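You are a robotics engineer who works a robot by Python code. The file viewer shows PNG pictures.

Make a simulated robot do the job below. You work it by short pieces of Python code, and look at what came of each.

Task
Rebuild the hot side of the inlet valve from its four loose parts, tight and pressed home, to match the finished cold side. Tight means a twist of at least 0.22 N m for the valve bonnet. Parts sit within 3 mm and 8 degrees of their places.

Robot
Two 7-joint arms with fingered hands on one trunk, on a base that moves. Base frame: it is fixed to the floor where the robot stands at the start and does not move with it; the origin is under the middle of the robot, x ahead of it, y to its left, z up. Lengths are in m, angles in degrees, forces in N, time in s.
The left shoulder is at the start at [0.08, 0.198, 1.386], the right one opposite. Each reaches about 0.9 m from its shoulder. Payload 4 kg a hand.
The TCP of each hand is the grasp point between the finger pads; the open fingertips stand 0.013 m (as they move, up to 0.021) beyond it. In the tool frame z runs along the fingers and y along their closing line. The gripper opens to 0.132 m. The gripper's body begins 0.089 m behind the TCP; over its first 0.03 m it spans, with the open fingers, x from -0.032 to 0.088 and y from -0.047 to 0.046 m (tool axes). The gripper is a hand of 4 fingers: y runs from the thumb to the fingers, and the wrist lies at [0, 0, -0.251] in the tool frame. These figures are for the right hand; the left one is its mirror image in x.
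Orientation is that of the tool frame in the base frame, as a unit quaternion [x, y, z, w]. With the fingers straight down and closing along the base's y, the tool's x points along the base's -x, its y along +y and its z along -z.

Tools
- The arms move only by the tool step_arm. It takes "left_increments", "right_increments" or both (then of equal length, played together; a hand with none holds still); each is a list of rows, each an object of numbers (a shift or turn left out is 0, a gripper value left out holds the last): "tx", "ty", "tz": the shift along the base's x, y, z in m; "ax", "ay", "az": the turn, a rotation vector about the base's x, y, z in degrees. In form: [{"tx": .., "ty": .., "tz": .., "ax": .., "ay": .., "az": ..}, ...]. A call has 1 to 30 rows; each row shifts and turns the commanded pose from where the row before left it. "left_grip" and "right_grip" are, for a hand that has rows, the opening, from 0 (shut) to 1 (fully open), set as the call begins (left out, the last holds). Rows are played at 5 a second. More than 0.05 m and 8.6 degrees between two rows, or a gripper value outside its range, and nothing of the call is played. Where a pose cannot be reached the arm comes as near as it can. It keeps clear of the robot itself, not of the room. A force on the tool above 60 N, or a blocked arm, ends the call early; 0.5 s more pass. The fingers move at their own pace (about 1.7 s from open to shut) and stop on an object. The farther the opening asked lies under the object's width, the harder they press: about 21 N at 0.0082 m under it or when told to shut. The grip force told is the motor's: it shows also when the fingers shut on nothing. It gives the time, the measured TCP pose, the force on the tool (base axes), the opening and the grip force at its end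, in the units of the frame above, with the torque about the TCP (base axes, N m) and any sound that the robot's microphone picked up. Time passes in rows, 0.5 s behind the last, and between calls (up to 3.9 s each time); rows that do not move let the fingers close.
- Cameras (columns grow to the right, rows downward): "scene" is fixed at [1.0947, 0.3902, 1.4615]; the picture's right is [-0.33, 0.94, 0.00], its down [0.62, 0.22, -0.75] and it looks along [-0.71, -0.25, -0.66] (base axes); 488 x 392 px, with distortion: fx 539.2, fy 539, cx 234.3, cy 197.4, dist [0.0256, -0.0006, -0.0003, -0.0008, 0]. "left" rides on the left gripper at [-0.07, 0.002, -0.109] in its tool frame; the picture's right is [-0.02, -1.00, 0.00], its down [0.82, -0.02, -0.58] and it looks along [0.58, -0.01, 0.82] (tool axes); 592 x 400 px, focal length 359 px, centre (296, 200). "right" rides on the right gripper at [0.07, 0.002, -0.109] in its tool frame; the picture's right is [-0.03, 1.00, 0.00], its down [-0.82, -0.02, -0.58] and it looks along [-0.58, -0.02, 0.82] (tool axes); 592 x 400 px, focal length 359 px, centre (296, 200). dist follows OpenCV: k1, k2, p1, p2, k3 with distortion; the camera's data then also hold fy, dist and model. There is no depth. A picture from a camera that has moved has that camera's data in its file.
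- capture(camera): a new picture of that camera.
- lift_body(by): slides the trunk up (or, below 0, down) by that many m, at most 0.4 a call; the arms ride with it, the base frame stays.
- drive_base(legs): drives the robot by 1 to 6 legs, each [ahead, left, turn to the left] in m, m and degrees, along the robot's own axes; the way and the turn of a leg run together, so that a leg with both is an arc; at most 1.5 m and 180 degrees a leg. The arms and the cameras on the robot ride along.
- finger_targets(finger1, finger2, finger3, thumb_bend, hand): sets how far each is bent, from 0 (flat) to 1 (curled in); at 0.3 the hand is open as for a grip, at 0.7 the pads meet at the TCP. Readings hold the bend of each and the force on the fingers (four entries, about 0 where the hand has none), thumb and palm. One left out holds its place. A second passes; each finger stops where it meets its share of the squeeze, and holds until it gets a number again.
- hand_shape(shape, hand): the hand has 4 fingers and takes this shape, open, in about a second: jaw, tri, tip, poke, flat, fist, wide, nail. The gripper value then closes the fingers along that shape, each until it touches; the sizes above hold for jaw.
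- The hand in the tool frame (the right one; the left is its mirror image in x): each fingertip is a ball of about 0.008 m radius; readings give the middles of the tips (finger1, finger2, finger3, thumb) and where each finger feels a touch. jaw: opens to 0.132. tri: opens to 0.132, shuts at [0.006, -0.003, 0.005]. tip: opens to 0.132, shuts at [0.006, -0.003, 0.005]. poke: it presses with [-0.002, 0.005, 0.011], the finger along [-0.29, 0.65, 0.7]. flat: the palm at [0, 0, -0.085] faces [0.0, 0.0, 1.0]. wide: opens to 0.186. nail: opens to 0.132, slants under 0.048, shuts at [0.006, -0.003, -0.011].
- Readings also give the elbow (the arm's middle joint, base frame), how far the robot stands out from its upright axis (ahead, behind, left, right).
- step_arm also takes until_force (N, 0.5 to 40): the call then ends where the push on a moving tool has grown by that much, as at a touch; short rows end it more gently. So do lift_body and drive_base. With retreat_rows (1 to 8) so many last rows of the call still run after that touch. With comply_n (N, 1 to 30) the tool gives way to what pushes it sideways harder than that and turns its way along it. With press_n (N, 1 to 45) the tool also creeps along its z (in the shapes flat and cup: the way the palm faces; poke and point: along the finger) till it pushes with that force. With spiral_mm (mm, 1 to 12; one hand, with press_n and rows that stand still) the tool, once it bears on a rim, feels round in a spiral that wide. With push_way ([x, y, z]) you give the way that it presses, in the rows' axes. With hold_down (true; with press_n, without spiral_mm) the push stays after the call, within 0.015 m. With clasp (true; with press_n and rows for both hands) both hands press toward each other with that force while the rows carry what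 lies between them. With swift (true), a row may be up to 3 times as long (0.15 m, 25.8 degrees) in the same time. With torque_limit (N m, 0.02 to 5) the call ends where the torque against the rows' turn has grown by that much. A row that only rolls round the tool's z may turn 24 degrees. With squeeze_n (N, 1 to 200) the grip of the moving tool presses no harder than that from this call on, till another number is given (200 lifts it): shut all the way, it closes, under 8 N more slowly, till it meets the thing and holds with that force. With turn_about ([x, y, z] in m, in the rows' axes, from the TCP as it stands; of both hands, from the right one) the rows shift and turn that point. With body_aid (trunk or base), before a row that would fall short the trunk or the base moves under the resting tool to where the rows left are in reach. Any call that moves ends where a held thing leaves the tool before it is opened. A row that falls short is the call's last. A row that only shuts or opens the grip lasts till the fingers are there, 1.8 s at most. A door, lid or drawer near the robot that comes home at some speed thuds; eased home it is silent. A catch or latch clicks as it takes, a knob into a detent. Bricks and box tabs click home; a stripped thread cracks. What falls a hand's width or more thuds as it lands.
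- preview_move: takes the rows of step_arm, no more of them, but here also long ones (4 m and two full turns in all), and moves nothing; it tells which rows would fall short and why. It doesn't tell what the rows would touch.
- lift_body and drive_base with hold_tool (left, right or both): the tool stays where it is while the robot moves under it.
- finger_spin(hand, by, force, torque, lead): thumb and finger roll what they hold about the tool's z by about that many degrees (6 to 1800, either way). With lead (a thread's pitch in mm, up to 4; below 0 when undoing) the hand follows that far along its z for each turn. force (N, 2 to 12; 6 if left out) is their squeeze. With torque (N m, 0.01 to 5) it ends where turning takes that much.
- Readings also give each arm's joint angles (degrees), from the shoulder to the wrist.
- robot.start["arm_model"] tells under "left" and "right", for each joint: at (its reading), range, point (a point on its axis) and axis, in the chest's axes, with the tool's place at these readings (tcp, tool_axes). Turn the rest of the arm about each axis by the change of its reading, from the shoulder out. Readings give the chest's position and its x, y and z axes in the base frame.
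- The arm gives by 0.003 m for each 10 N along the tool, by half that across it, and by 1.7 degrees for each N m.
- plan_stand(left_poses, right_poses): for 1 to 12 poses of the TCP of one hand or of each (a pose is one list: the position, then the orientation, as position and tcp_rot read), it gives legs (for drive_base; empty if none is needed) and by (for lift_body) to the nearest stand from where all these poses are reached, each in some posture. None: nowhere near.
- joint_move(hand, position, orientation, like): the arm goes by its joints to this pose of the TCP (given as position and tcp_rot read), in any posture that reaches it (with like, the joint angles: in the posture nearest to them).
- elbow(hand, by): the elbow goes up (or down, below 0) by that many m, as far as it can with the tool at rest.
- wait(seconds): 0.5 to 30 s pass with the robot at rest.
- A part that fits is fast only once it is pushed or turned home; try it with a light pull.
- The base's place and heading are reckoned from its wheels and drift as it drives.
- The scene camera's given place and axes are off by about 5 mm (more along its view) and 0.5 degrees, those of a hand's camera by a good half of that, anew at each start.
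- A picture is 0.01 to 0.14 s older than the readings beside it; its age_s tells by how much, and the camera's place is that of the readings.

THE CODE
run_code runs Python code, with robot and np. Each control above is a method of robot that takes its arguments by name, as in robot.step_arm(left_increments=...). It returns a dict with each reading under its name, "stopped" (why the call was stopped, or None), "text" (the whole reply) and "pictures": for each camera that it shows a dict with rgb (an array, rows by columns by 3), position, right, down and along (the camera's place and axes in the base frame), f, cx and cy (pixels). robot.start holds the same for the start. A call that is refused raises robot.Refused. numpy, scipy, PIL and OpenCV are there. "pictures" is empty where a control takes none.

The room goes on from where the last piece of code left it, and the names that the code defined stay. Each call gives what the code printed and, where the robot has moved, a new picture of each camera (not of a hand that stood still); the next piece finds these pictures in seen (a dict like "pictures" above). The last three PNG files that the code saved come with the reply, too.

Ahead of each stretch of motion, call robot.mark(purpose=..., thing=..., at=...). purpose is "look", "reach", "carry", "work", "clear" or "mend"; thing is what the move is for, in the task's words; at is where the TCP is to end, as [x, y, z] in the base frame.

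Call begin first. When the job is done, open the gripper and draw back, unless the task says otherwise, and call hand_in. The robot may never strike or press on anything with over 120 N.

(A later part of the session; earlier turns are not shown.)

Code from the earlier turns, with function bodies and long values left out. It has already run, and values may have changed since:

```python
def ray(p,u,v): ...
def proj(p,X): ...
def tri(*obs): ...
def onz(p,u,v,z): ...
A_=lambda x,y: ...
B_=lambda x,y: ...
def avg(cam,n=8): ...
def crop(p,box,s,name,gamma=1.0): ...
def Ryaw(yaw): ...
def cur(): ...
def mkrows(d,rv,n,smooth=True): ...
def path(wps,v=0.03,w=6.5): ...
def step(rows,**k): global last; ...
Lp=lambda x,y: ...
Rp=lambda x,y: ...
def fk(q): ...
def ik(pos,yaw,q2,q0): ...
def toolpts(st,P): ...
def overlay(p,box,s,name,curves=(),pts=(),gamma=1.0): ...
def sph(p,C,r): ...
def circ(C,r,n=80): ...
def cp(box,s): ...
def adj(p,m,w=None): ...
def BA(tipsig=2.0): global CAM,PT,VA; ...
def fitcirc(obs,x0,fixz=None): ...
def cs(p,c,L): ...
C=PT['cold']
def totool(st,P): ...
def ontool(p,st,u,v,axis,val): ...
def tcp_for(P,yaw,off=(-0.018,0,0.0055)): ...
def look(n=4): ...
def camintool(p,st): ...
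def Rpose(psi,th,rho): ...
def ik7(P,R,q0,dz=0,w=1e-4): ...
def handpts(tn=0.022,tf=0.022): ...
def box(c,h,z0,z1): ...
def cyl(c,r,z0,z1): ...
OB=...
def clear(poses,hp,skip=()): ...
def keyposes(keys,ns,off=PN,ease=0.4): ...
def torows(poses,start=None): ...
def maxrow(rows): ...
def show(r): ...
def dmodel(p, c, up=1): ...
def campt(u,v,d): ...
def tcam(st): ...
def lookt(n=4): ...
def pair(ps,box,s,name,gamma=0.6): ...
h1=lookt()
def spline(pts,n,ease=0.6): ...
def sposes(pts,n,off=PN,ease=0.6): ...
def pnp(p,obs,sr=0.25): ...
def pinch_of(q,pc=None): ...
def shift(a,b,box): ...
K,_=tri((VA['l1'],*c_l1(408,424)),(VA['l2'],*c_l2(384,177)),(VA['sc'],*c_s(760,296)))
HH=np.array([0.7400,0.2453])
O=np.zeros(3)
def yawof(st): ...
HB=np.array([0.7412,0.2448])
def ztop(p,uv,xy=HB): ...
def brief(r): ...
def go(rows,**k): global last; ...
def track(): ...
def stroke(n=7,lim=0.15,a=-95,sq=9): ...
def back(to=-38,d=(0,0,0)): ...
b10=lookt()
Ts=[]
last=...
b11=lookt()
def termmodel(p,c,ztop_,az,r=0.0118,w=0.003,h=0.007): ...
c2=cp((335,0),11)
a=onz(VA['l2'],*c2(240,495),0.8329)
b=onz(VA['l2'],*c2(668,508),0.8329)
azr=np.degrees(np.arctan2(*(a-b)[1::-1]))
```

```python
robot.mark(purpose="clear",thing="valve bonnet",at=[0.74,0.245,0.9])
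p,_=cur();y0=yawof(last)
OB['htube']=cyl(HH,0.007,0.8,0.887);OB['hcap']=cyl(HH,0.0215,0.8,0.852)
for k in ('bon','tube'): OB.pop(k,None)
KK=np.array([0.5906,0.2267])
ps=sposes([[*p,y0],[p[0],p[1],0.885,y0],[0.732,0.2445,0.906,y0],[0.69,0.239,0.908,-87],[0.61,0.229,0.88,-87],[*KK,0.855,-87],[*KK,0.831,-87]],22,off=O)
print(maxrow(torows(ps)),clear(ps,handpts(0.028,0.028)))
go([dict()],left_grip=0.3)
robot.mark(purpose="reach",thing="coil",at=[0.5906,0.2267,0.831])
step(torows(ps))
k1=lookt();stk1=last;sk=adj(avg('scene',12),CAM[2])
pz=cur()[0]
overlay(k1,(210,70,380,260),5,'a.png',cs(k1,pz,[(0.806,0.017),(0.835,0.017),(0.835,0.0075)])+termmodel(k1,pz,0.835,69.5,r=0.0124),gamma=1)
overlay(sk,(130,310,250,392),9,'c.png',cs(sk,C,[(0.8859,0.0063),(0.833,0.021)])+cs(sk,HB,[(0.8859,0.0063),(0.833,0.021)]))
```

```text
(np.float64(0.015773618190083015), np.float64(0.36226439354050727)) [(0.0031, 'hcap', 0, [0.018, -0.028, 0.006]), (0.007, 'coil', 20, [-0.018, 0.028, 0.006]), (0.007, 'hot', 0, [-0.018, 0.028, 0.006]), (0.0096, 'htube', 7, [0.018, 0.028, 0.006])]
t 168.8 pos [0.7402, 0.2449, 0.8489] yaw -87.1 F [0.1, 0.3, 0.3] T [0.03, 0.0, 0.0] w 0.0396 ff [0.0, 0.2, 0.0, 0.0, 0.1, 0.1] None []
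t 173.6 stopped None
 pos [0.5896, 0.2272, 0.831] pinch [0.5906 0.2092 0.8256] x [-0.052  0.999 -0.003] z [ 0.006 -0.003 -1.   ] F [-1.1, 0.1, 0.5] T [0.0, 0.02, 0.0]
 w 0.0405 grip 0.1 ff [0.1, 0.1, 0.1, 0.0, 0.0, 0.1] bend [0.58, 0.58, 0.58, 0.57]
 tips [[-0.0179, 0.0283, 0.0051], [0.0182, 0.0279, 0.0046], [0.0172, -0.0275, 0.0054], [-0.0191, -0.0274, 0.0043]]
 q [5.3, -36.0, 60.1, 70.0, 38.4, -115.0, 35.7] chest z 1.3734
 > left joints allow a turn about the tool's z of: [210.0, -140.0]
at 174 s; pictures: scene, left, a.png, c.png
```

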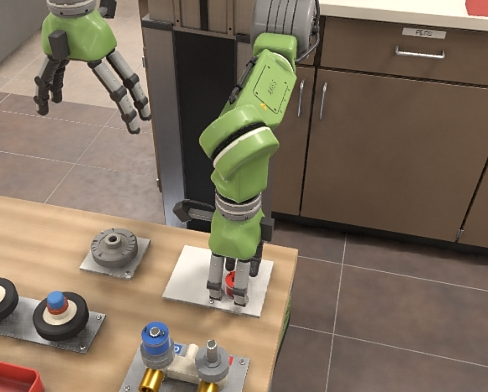

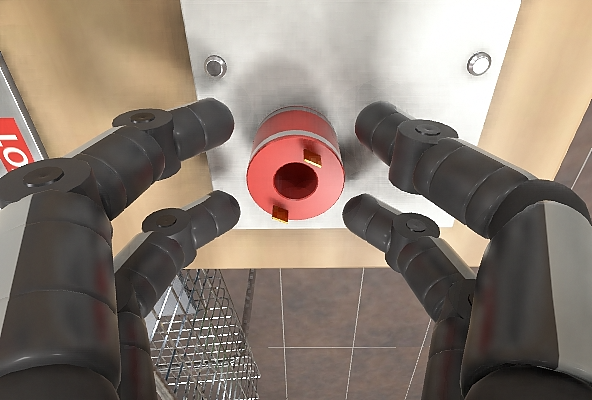

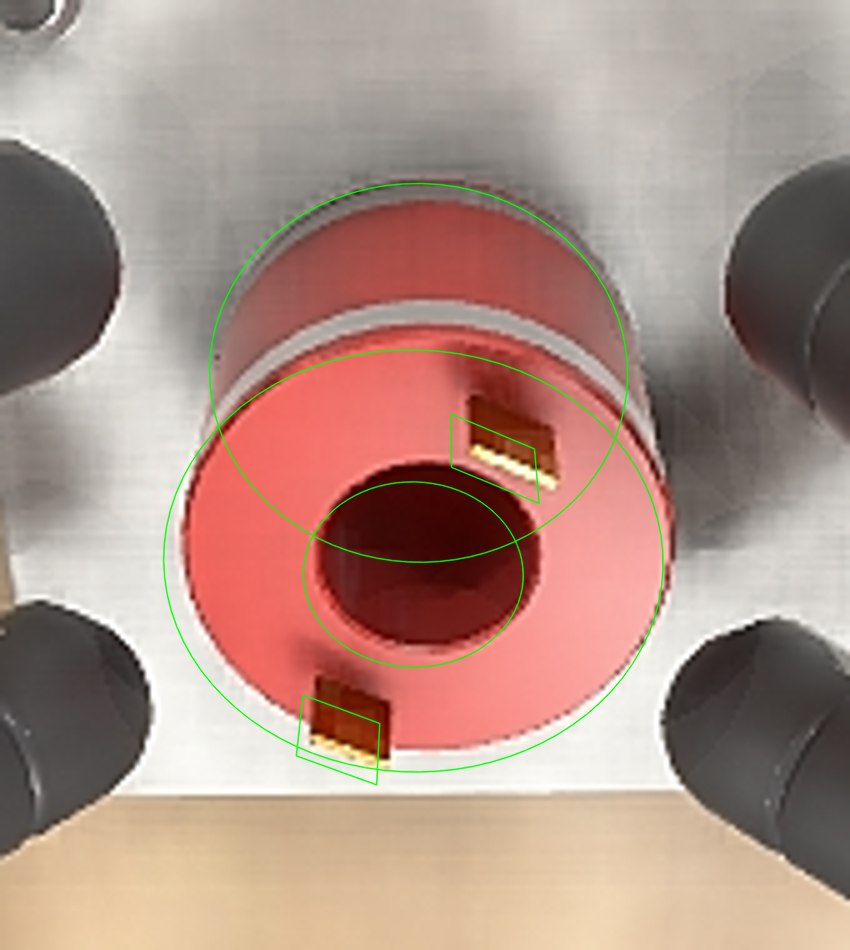

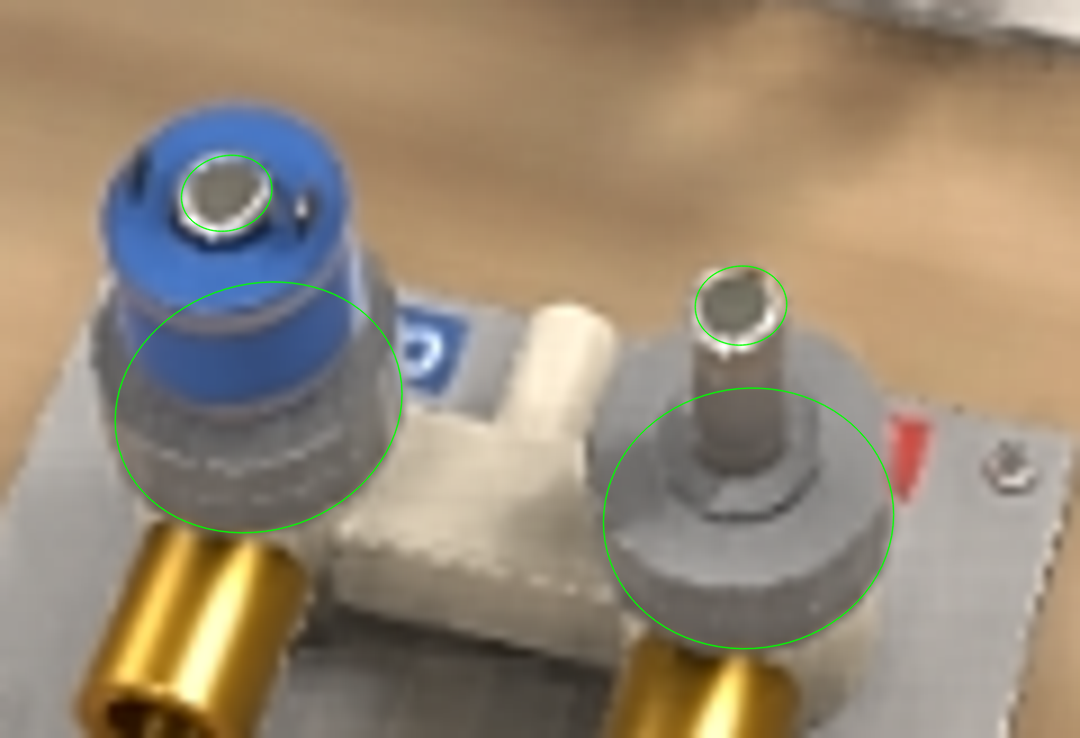

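```python
step([dict()],left_grip=0.0,squeeze_n=14)
k2=lookt();stk2=last
pz=cur()[0]
overlay(k2,(210,70,380,260),5,'a.png',cs(k2,pz,[(pz[2]-0.0238,0.017),(pz[2]+0.0052,0.017),(pz[2]+0.0052,0.0075)])+termmodel(k2,pz,pz[2]+0.0052,69.5,r=0.0124),gamma=1)
```

```text
t 175.3 stopped None
 pos [0.5894, 0.227, 0.8308] pinch [0.5904 0.209  0.8254] x [-0.052  0.999 -0.004] z [ 0.004 -0.004 -1.   ] F [-0.3, -0.2, 0.4] T [-0.02, -0.01, 0.02]
 w 0.0117 grip 14.2 ff [12.3, 9.2, 11.2, 0.0, 10.0, 0.1] bend [0.68, 0.69, 0.68, 0.66]
 tips [[-0.0179, 0.0114, 0.0038], [0.0183, 0.0101, 0.0034], [0.0179, -0.0115, 0.0047], [-0.0196, -0.0129, 0.0037]]
 q [5.3, -36.1, 60.1, 70.0, 38.4, -114.9, 35.7] chest z 1.3734
 > left_mean force: [0.04, -0.07, 0.18]
 > left_touch: [[-0.0137, 0.0093, 0.0038], [0.0142, 0.0056, 0.0037], [0.0137, -0.0102, 0.0049], [-0.0149, -0.0107, 0.0036]]
 > left joints allow a turn about the tool's z of: [210.0, -140.0]
at 175 s; pictures: scene, left, a.png
```

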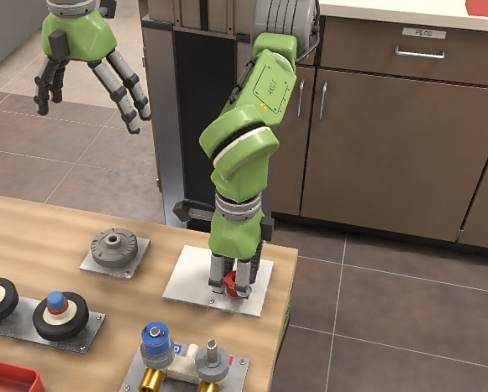

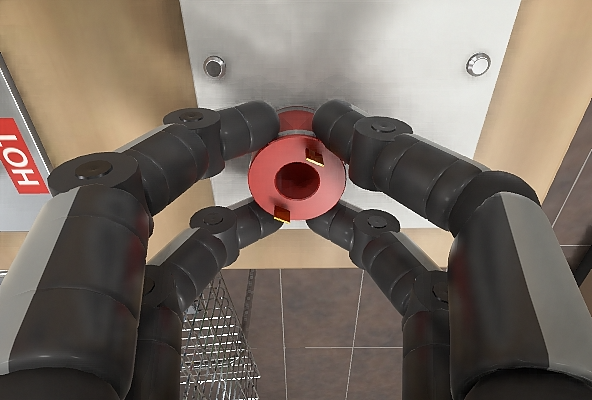

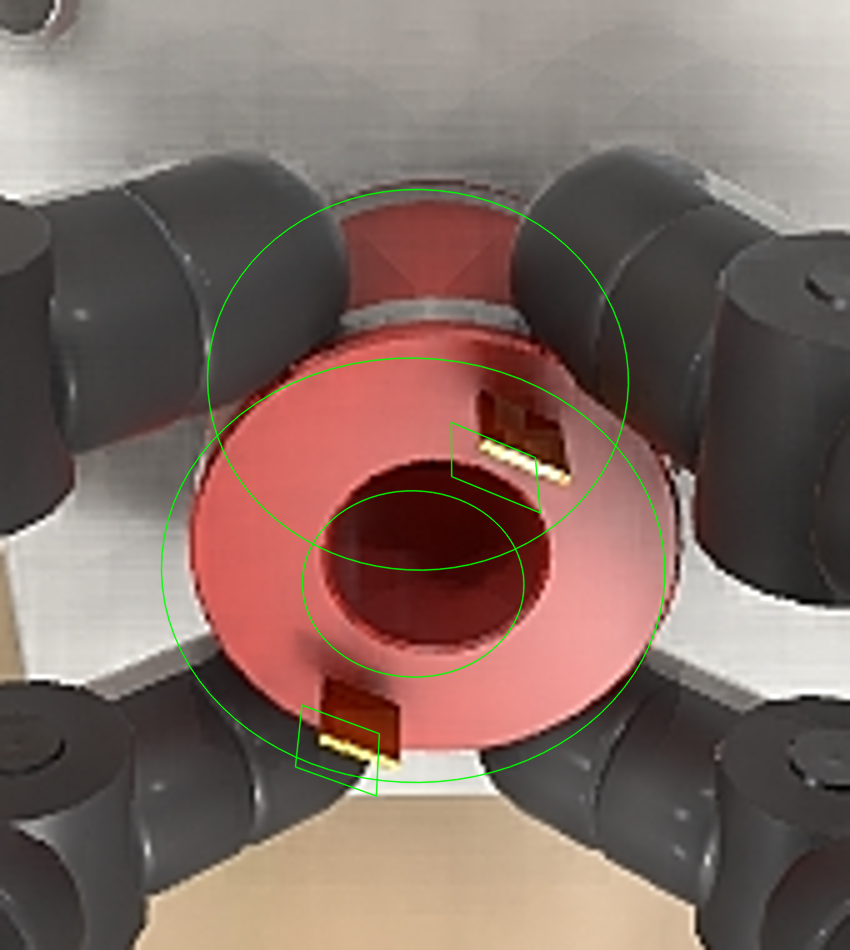

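```python
robot.mark(purpose="carry",thing="coil",at=[0.74,0.245,0.878])
OB.pop('coil');OB.pop('term')
p,_=cur();KO=np.array([0,-0.001,0])
tgt=np.array([0.7402,0.2450,0.918])-Ryaw(-61).apply(KO)
ps=sposes([[*p,-87],[p[0]+0.002,p[1],0.855,-87],[0.615,0.23,0.895,-82],[0.67,0.238,0.922,-72],[0.725,0.244,0.923,-62],[*tgt,-61]],20,off=O)
kp=np.array([[0.013*np.cos(a),0.013*np.sin(a),0.021,0.004] for a in np.linspace(0,6.28,13)]+[[0,0,0.021,0.004]])
print(maxrow(torows(ps)),clear(ps[3:],np.r_[handpts(0.012,0.012),kp]))
step(torows(ps))
k3=lookt();stk3=last;sk=adj(avg('scene',12),CAM[2])
pz=cur()[0]
LH=[(0.851,0.0212),(0.8535,0.0113),(0.8535,0.0063)]
overlay(k3,(225,45,365,235),5,'a.png',cs(k3,pz,LH+[(pz[2]-0.025,0.017),(pz[2]+0.003,0.017)]),gamma=1)
overlay(sk,(170,300,250,392),10,'c.png')
```

```text
(np.float64(0.01412660671845069), np.float64(2.5562744462225973)) [(0.006, 'htube', 16, [0.0, 0.0, 0.021]), (0.0286, 'tray', 0, [0.013, 0.0, 0.021]), (0.0326, 'table', 0, [0.013, 0.0, 0.021]), (0.0367, 'cterm', 16, [-0.018, -0.012, 0.006])]
t 179.8 stopped None
 pos [0.741, 0.2463, 0.9194] pinch [0.7497 0.2306 0.9138] x [-0.484  0.875  0.005] z [-0.001  0.005 -1.   ] F [-0.5, -0.5, -0.6] T [-0.02, 0.0, 0.0]
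 w 0.0118 grip 13.9 ff [14.6, 13.1, 12.3, 0.0, 13.0, 0.0] bend [0.68, 0.7, 0.68, 0.66]
 tips [[-0.0179, 0.0114, 0.0038], [0.0183, 0.0101, 0.0034], [0.0178, -0.0109, 0.0038], [-0.0194, -0.0121, 0.0043]]
 q [5.6, -3.2, 64.2, 38.8, 42.9, -124.0, 66.4] chest z 1.3731
 > left_touch: [[-0.0139, 0.0091, 0.0042], [0.0144, 0.006, 0.0033], [0.0139, -0.0093, 0.0053], [-0.0158, -0.0085, 0.0044]]
 > left joints allow a turn about the tool's z of: [250.0, -110.0]
at 180 s; pictures: scene, left, a.png, c.png
```

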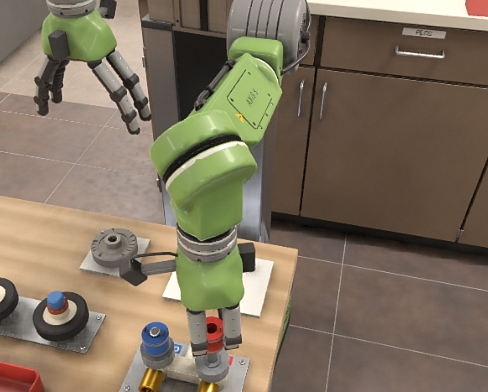

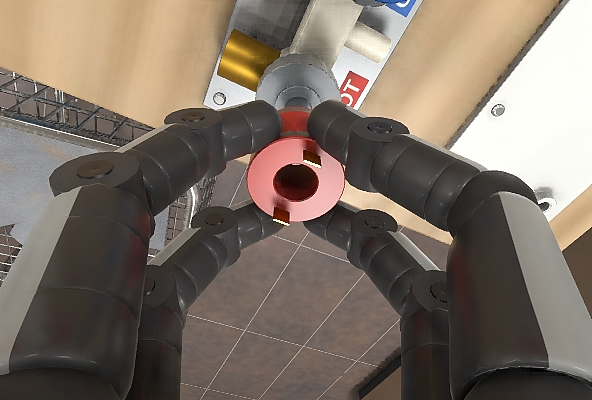

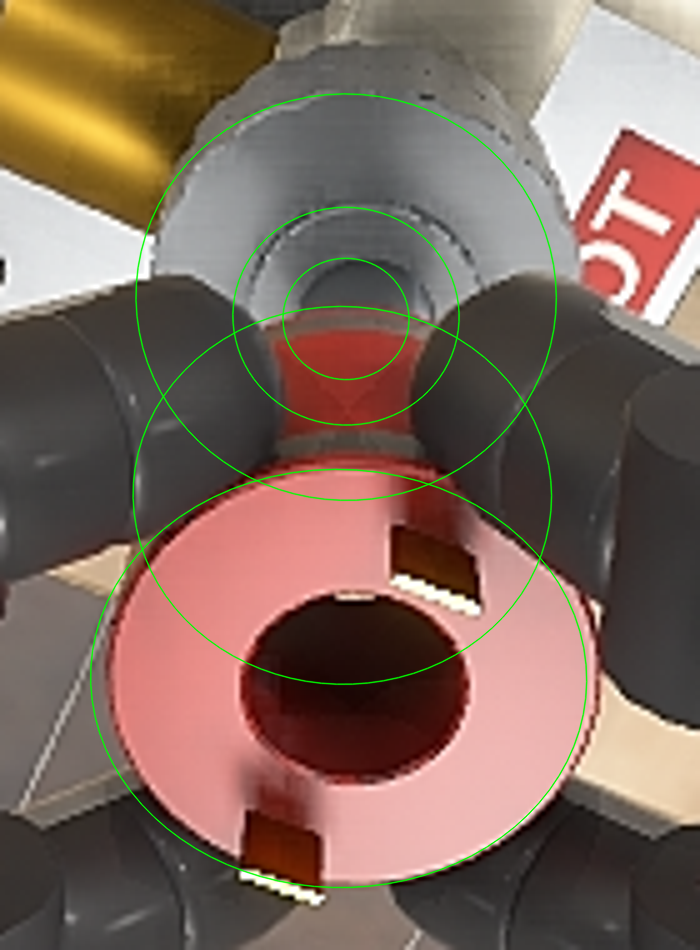

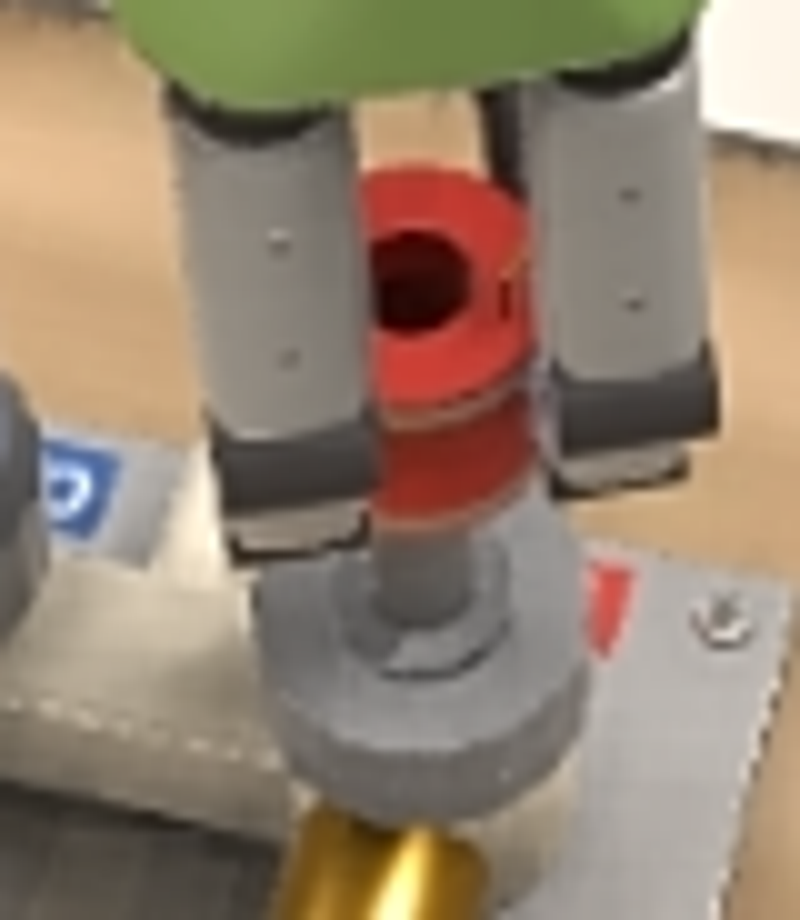

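```python
rows=[dict(tx=-0.0005,ty=-0.0003,tz=-0.002),dict(tx=-0.0003,ty=-0.0001,tz=-0.003)]+[dict(tz=-0.002)]*5+[dict(tz=-0.003)]*6+[dict(tz=-0.0015)]*7
step(rows,until_force=5)
k4=lookt();stk4=last;sk=adj(avg('scene',12),CAM[2])
pz=cur()[0]
overlay(k4,(225,45,365,235),5,'a.png',cs(k4,pz,LH[:1]+[(pz[2]-0.025,0.017),(pz[2]+0.003,0.017)]),gamma=1)
overlay(sk,(170,300,250,392),10,'c.png')
```

```text
t 184.5 stopped stopped in row 20 (left hand): the force on the tool changed by as much as was asked; the commanded pose now lies on the row's line, as far along as the tool got
 pos [0.7396, 0.2454, 0.8811] pinch [0.7483 0.2297 0.8755] x [-0.482  0.876  0.005] z [-0.001  0.005 -1.   ] F [-2.7, -1.6, -0.1] T [-0.05, 0.02, -0.02]
 w 0.0119 grip 13.9 ff [15.7, 13.6, 15.1, 0.0, 14.2, 0.1] bend [0.68, 0.7, 0.68, 0.66]
 tips [[-0.0179, 0.0114, 0.0038], [0.0181, 0.0081, 0.0037], [0.0178, -0.0109, 0.0038], [-0.0194, -0.0121, 0.0043]]
 q [5.6, -1.3, 56.2, 40.7, 39.3, -117.7, 62.7] chest z 1.3728
 > left_touch: [[-0.0135, 0.0086, 0.0046], [0.0139, 0.0059, 0.0043], [0.0134, -0.0085, 0.0054], [-0.015, -0.0088, 0.0032]]
 > left joints allow a turn about the tool's z of: [240.0, -110.0]
 > heard: snap
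at 184 s; pictures: scene, left, a.png, c.png
```

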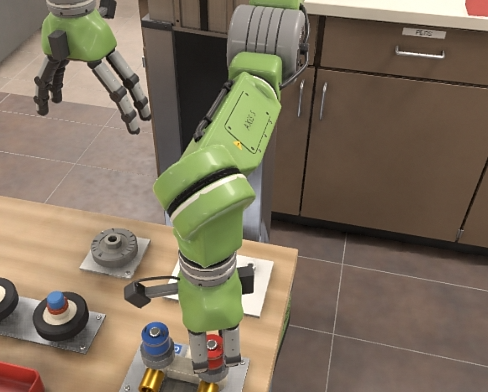

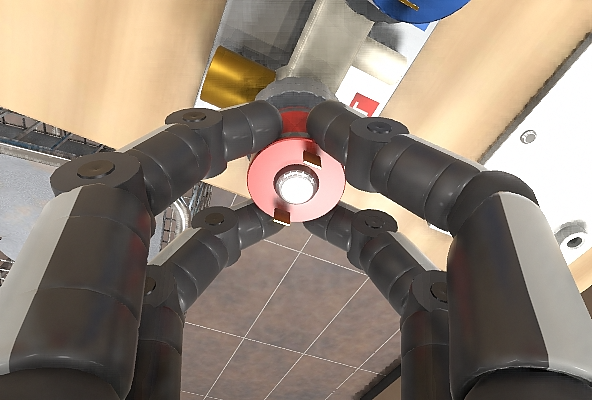

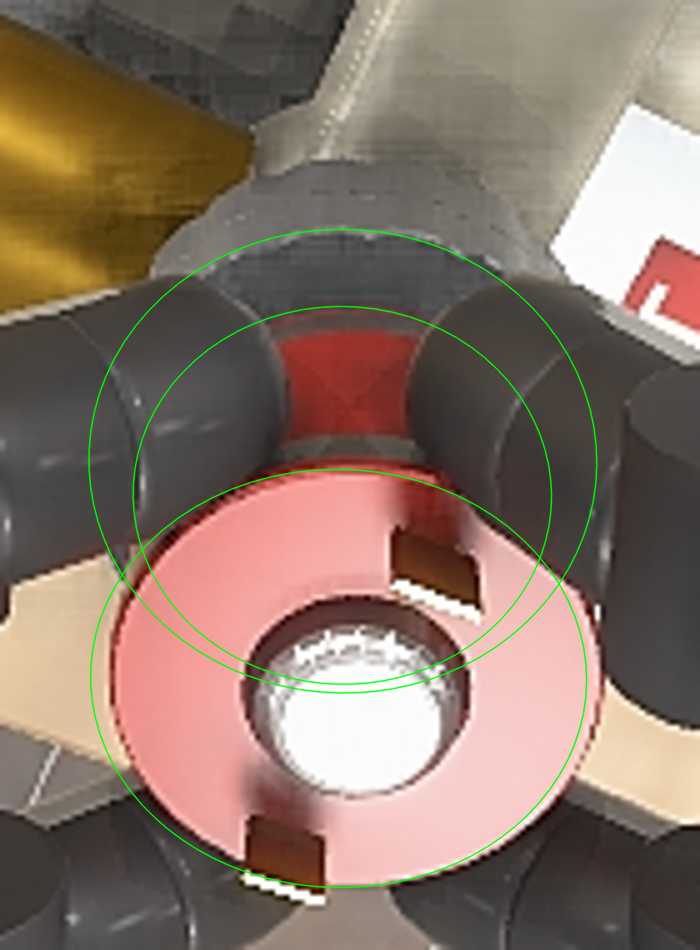

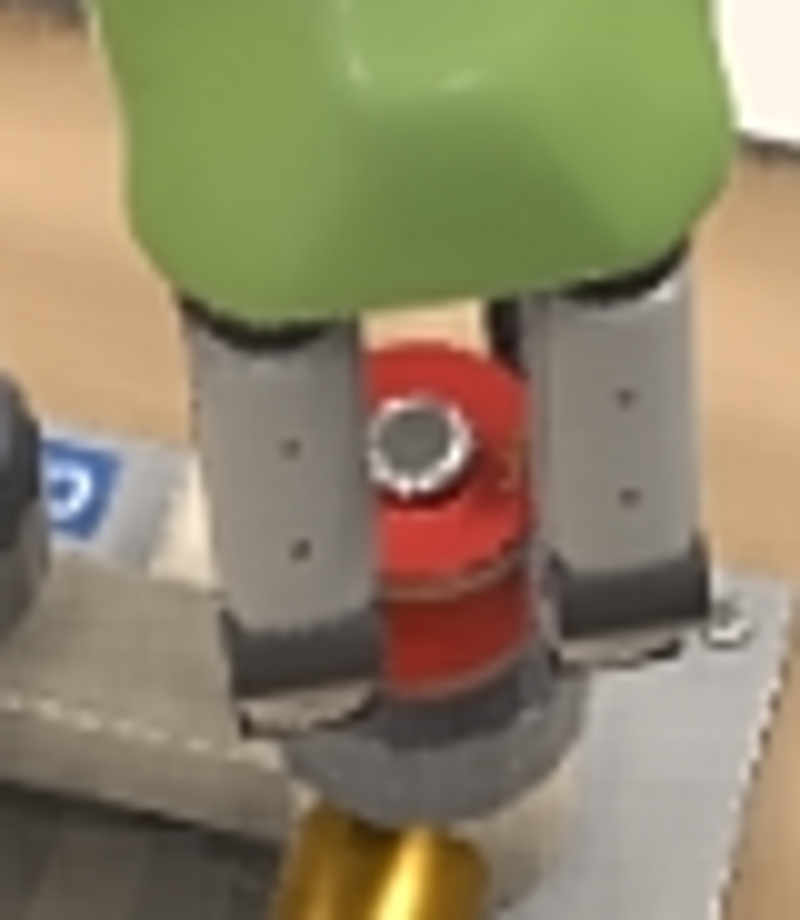

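```python
robot.mark(purpose="work",thing="coil",at=[0.74,0.245,0.88])
step([dict(tz=0.0005)]*5,until_force=2.5)
k5=lookt()
step([dict(tz=-0.0008)]*9,until_force=11)
k6=lookt()
pair([k4,k5,k6],(240,145,350,225),4,'a.png',1.0)
```

```text
t 186.3 stopped stopped in row 5 (left hand): the force on the tool changed by as much as was asked; the commanded pose now lies on the row's line, as far along as the tool got
 pos [0.7397, 0.2454, 0.8814] pinch [0.7484 0.2297 0.8758] x [-0.484  0.875  0.006] z [ 0.002  0.008 -1.   ] F [-0.8, 1.2, -0.7] T [0.04, -0.09, -0.01]
 w 0.0119 grip 14.2 ff [15.5, 14.6, 15.5, 0.1, 15.1, 0.1] bend [0.68, 0.7, 0.68, 0.66]
 tips [[-0.0177, 0.0104, 0.0052], [0.018, 0.0097, 0.005], [0.0178, -0.0109, 0.0038], [-0.0194, -0.0121, 0.0043]]
 q [5.6, -1.6, 56.5, 41.0, 39.2, -117.7, 62.8] chest z 1.3731
 > left_touch: [[-0.0133, 0.0087, 0.0044], [0.0144, 0.006, 0.0053], [0.0137, -0.0087, 0.0054], [-0.0142, -0.0095, 0.0035]]
 > left joints allow a turn about the tool's z of: [240.0, -110.0]
t 188.5 stopped stopped in row 9 (left hand): the force on the tool changed by as much as was asked; the commanded pose now lies on the row's line, as far along as the tool got
 pos [0.7399, 0.2455, 0.8809] pinch [0.7485 0.2297 0.8753] x [-0.48   0.877  0.007] z [-0.     0.007 -1.   ] F [-2.1, -0.9, 2.1] T [0.0, 0.03, -0.01]
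 w 0.0123 grip 13.6 ff [16.8, 14.6, 18.5, 0.0, 17.2, 0.1] bend [0.69, 0.7, 0.68, 0.66]
 tips [[-0.0173, 0.011, 0.0042], [0.0177, 0.0089, 0.004], [0.0182, -0.0121, 0.0042], [-0.0194, -0.0121, 0.0043]]
 q [5.6, -1.1, 56.2, 40.5, 39.1, -117.6, 62.7] chest z 1.3732
 > left_touch: [[-0.0138, 0.009, 0.0052], [0.0145, 0.0067, 0.0036], [0.014, -0.0102, 0.0064], [-0.0152, -0.0089, 0.0043]]
 > left joints allow a turn about the tool's z of: [240.0, -110.0]
at 189 s; pictures: scene, a.png
```

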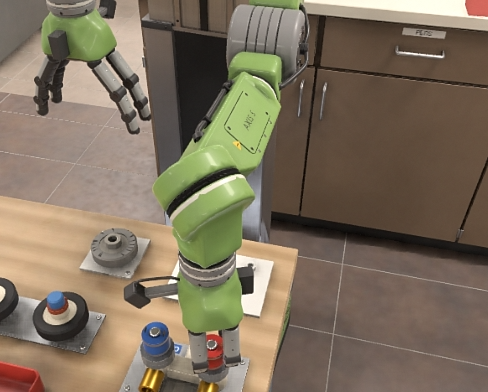

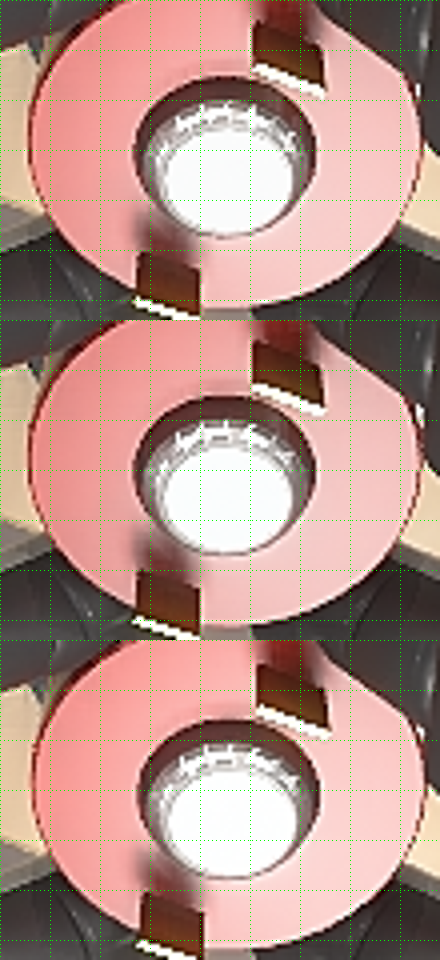

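```python
robot.mark(purpose="clear",thing="coil",at=[0.65,0.31,0.96])
p,_=cur();y0=yawof(last)
ps=sposes([[*p,y0],[p[0],p[1],0.912,y0],[0.72,0.26,0.942,y0],[0.65,0.31,0.96,y0]],12,off=O)
print(robot.preview_move(left_increments=torows(ps))['text'].split('\n')[0])
step([dict()]+torows(ps),left_grip=0.4,squeeze_n=200)
sf=adj(avg('scene',16),CAM[2]);lf=lookt()
HB2=np.array([0.7414,0.2444])
cur_=[]
for c in (C,HB2):
    cur_+=cs(sf,c,[(0.8859,0.0063),(0.8825,0.017)])+termmodel(sf,c,0.8825,95,r=0.0124)
overlay(sf,(130,310,250,392),9,'a.png',cur_)
crop(sf,(130,310,250,392),9,'b.png')
```

```text
every row is in reach
t 192.8 stopped None
 pos [0.6517, 0.3097, 0.9592] pinch [0.6604 0.2939 0.9538] x [-0.484  0.875 -0.003] z [-0.003 -0.005 -1.   ] F [0.2, 0.1, 0.4] T [0.0, 0.0, 0.01]
 w 0.0545 grip 0.0 ff [0.0, 0.1, 0.0, 0.0, 0.0, 0.0] bend [0.54, 0.54, 0.54, 0.53]
 tips [[-0.0176, 0.0349, 0.0046], [0.018, 0.0345, 0.0049], [0.0179, -0.0353, 0.0046], [-0.0186, -0.0349, 0.0053]]
 q [16.7, -25.8, 81.4, 51.3, 51.8, -136.6, 63.7] chest z 1.3732
 > left joints allow a turn about the tool's z of: [250.0, -110.0]
at 193 s; pictures: scene, left, a.png, b.png
```

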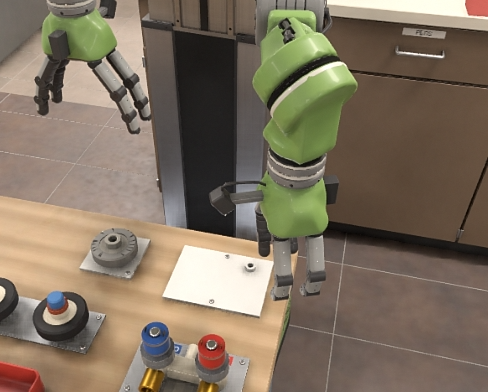

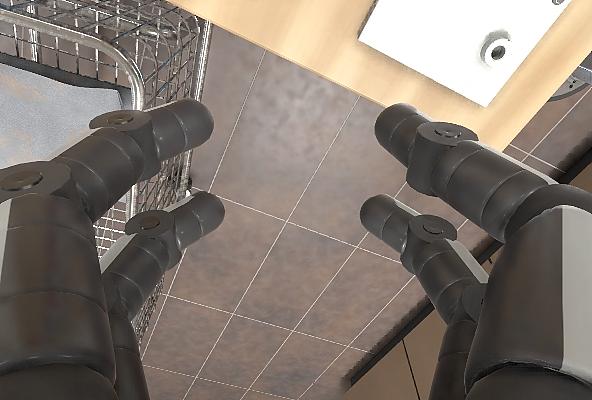

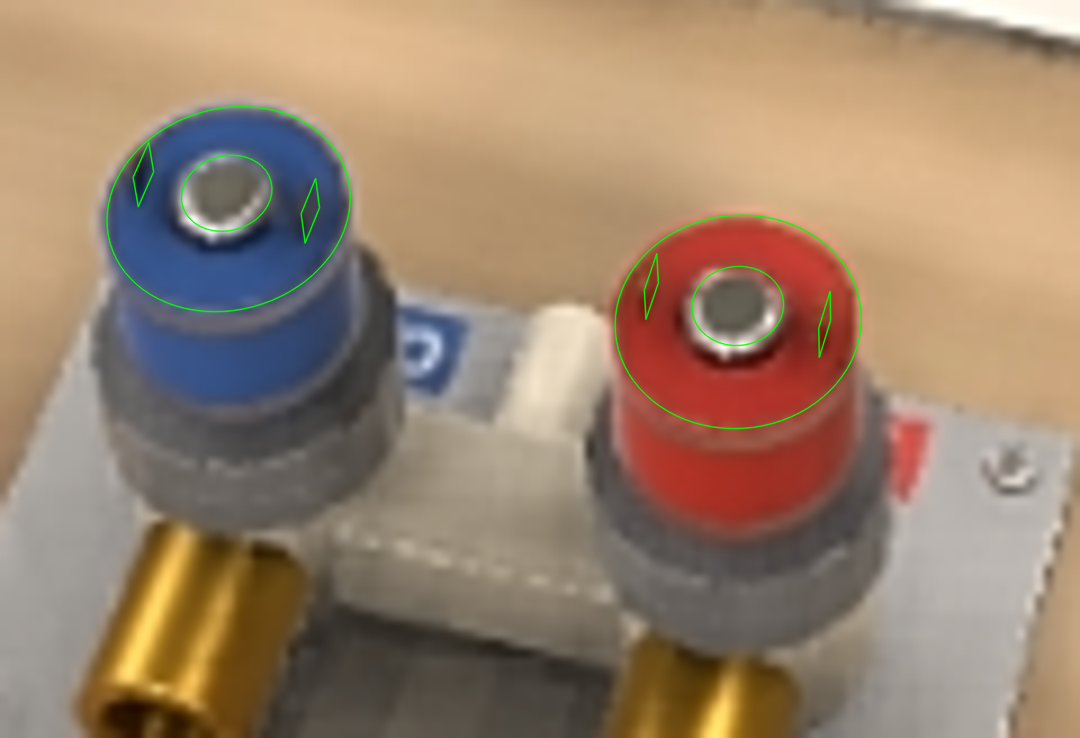

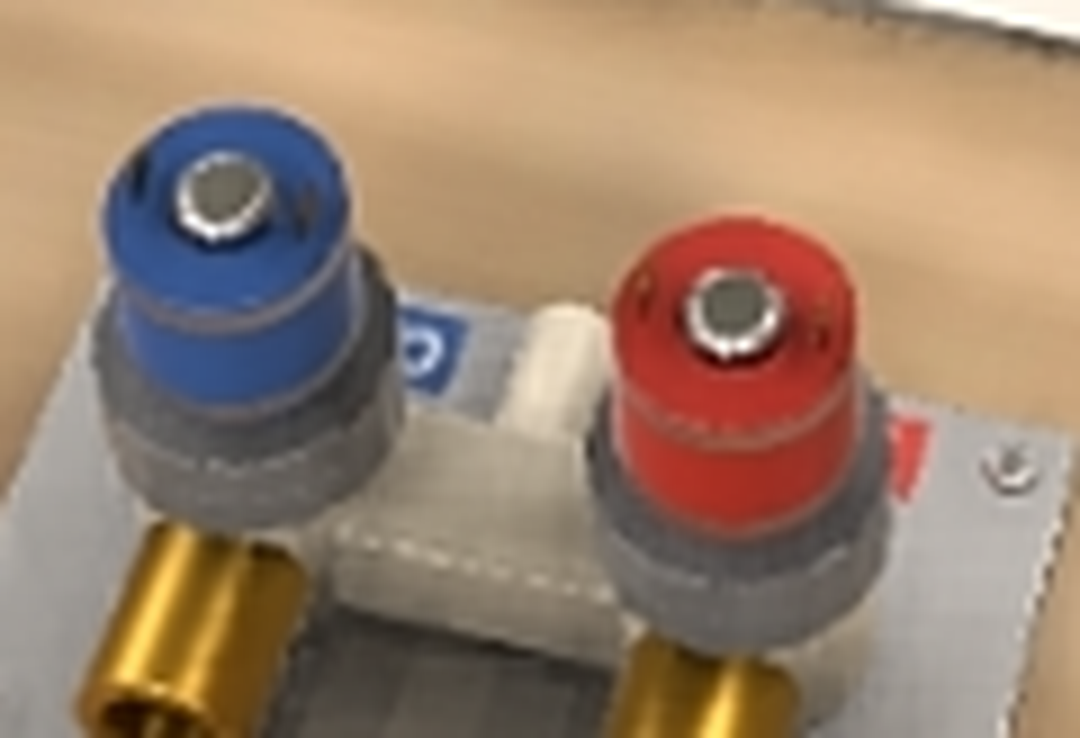

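Request:
hand_in()

```text
Handed in.
```

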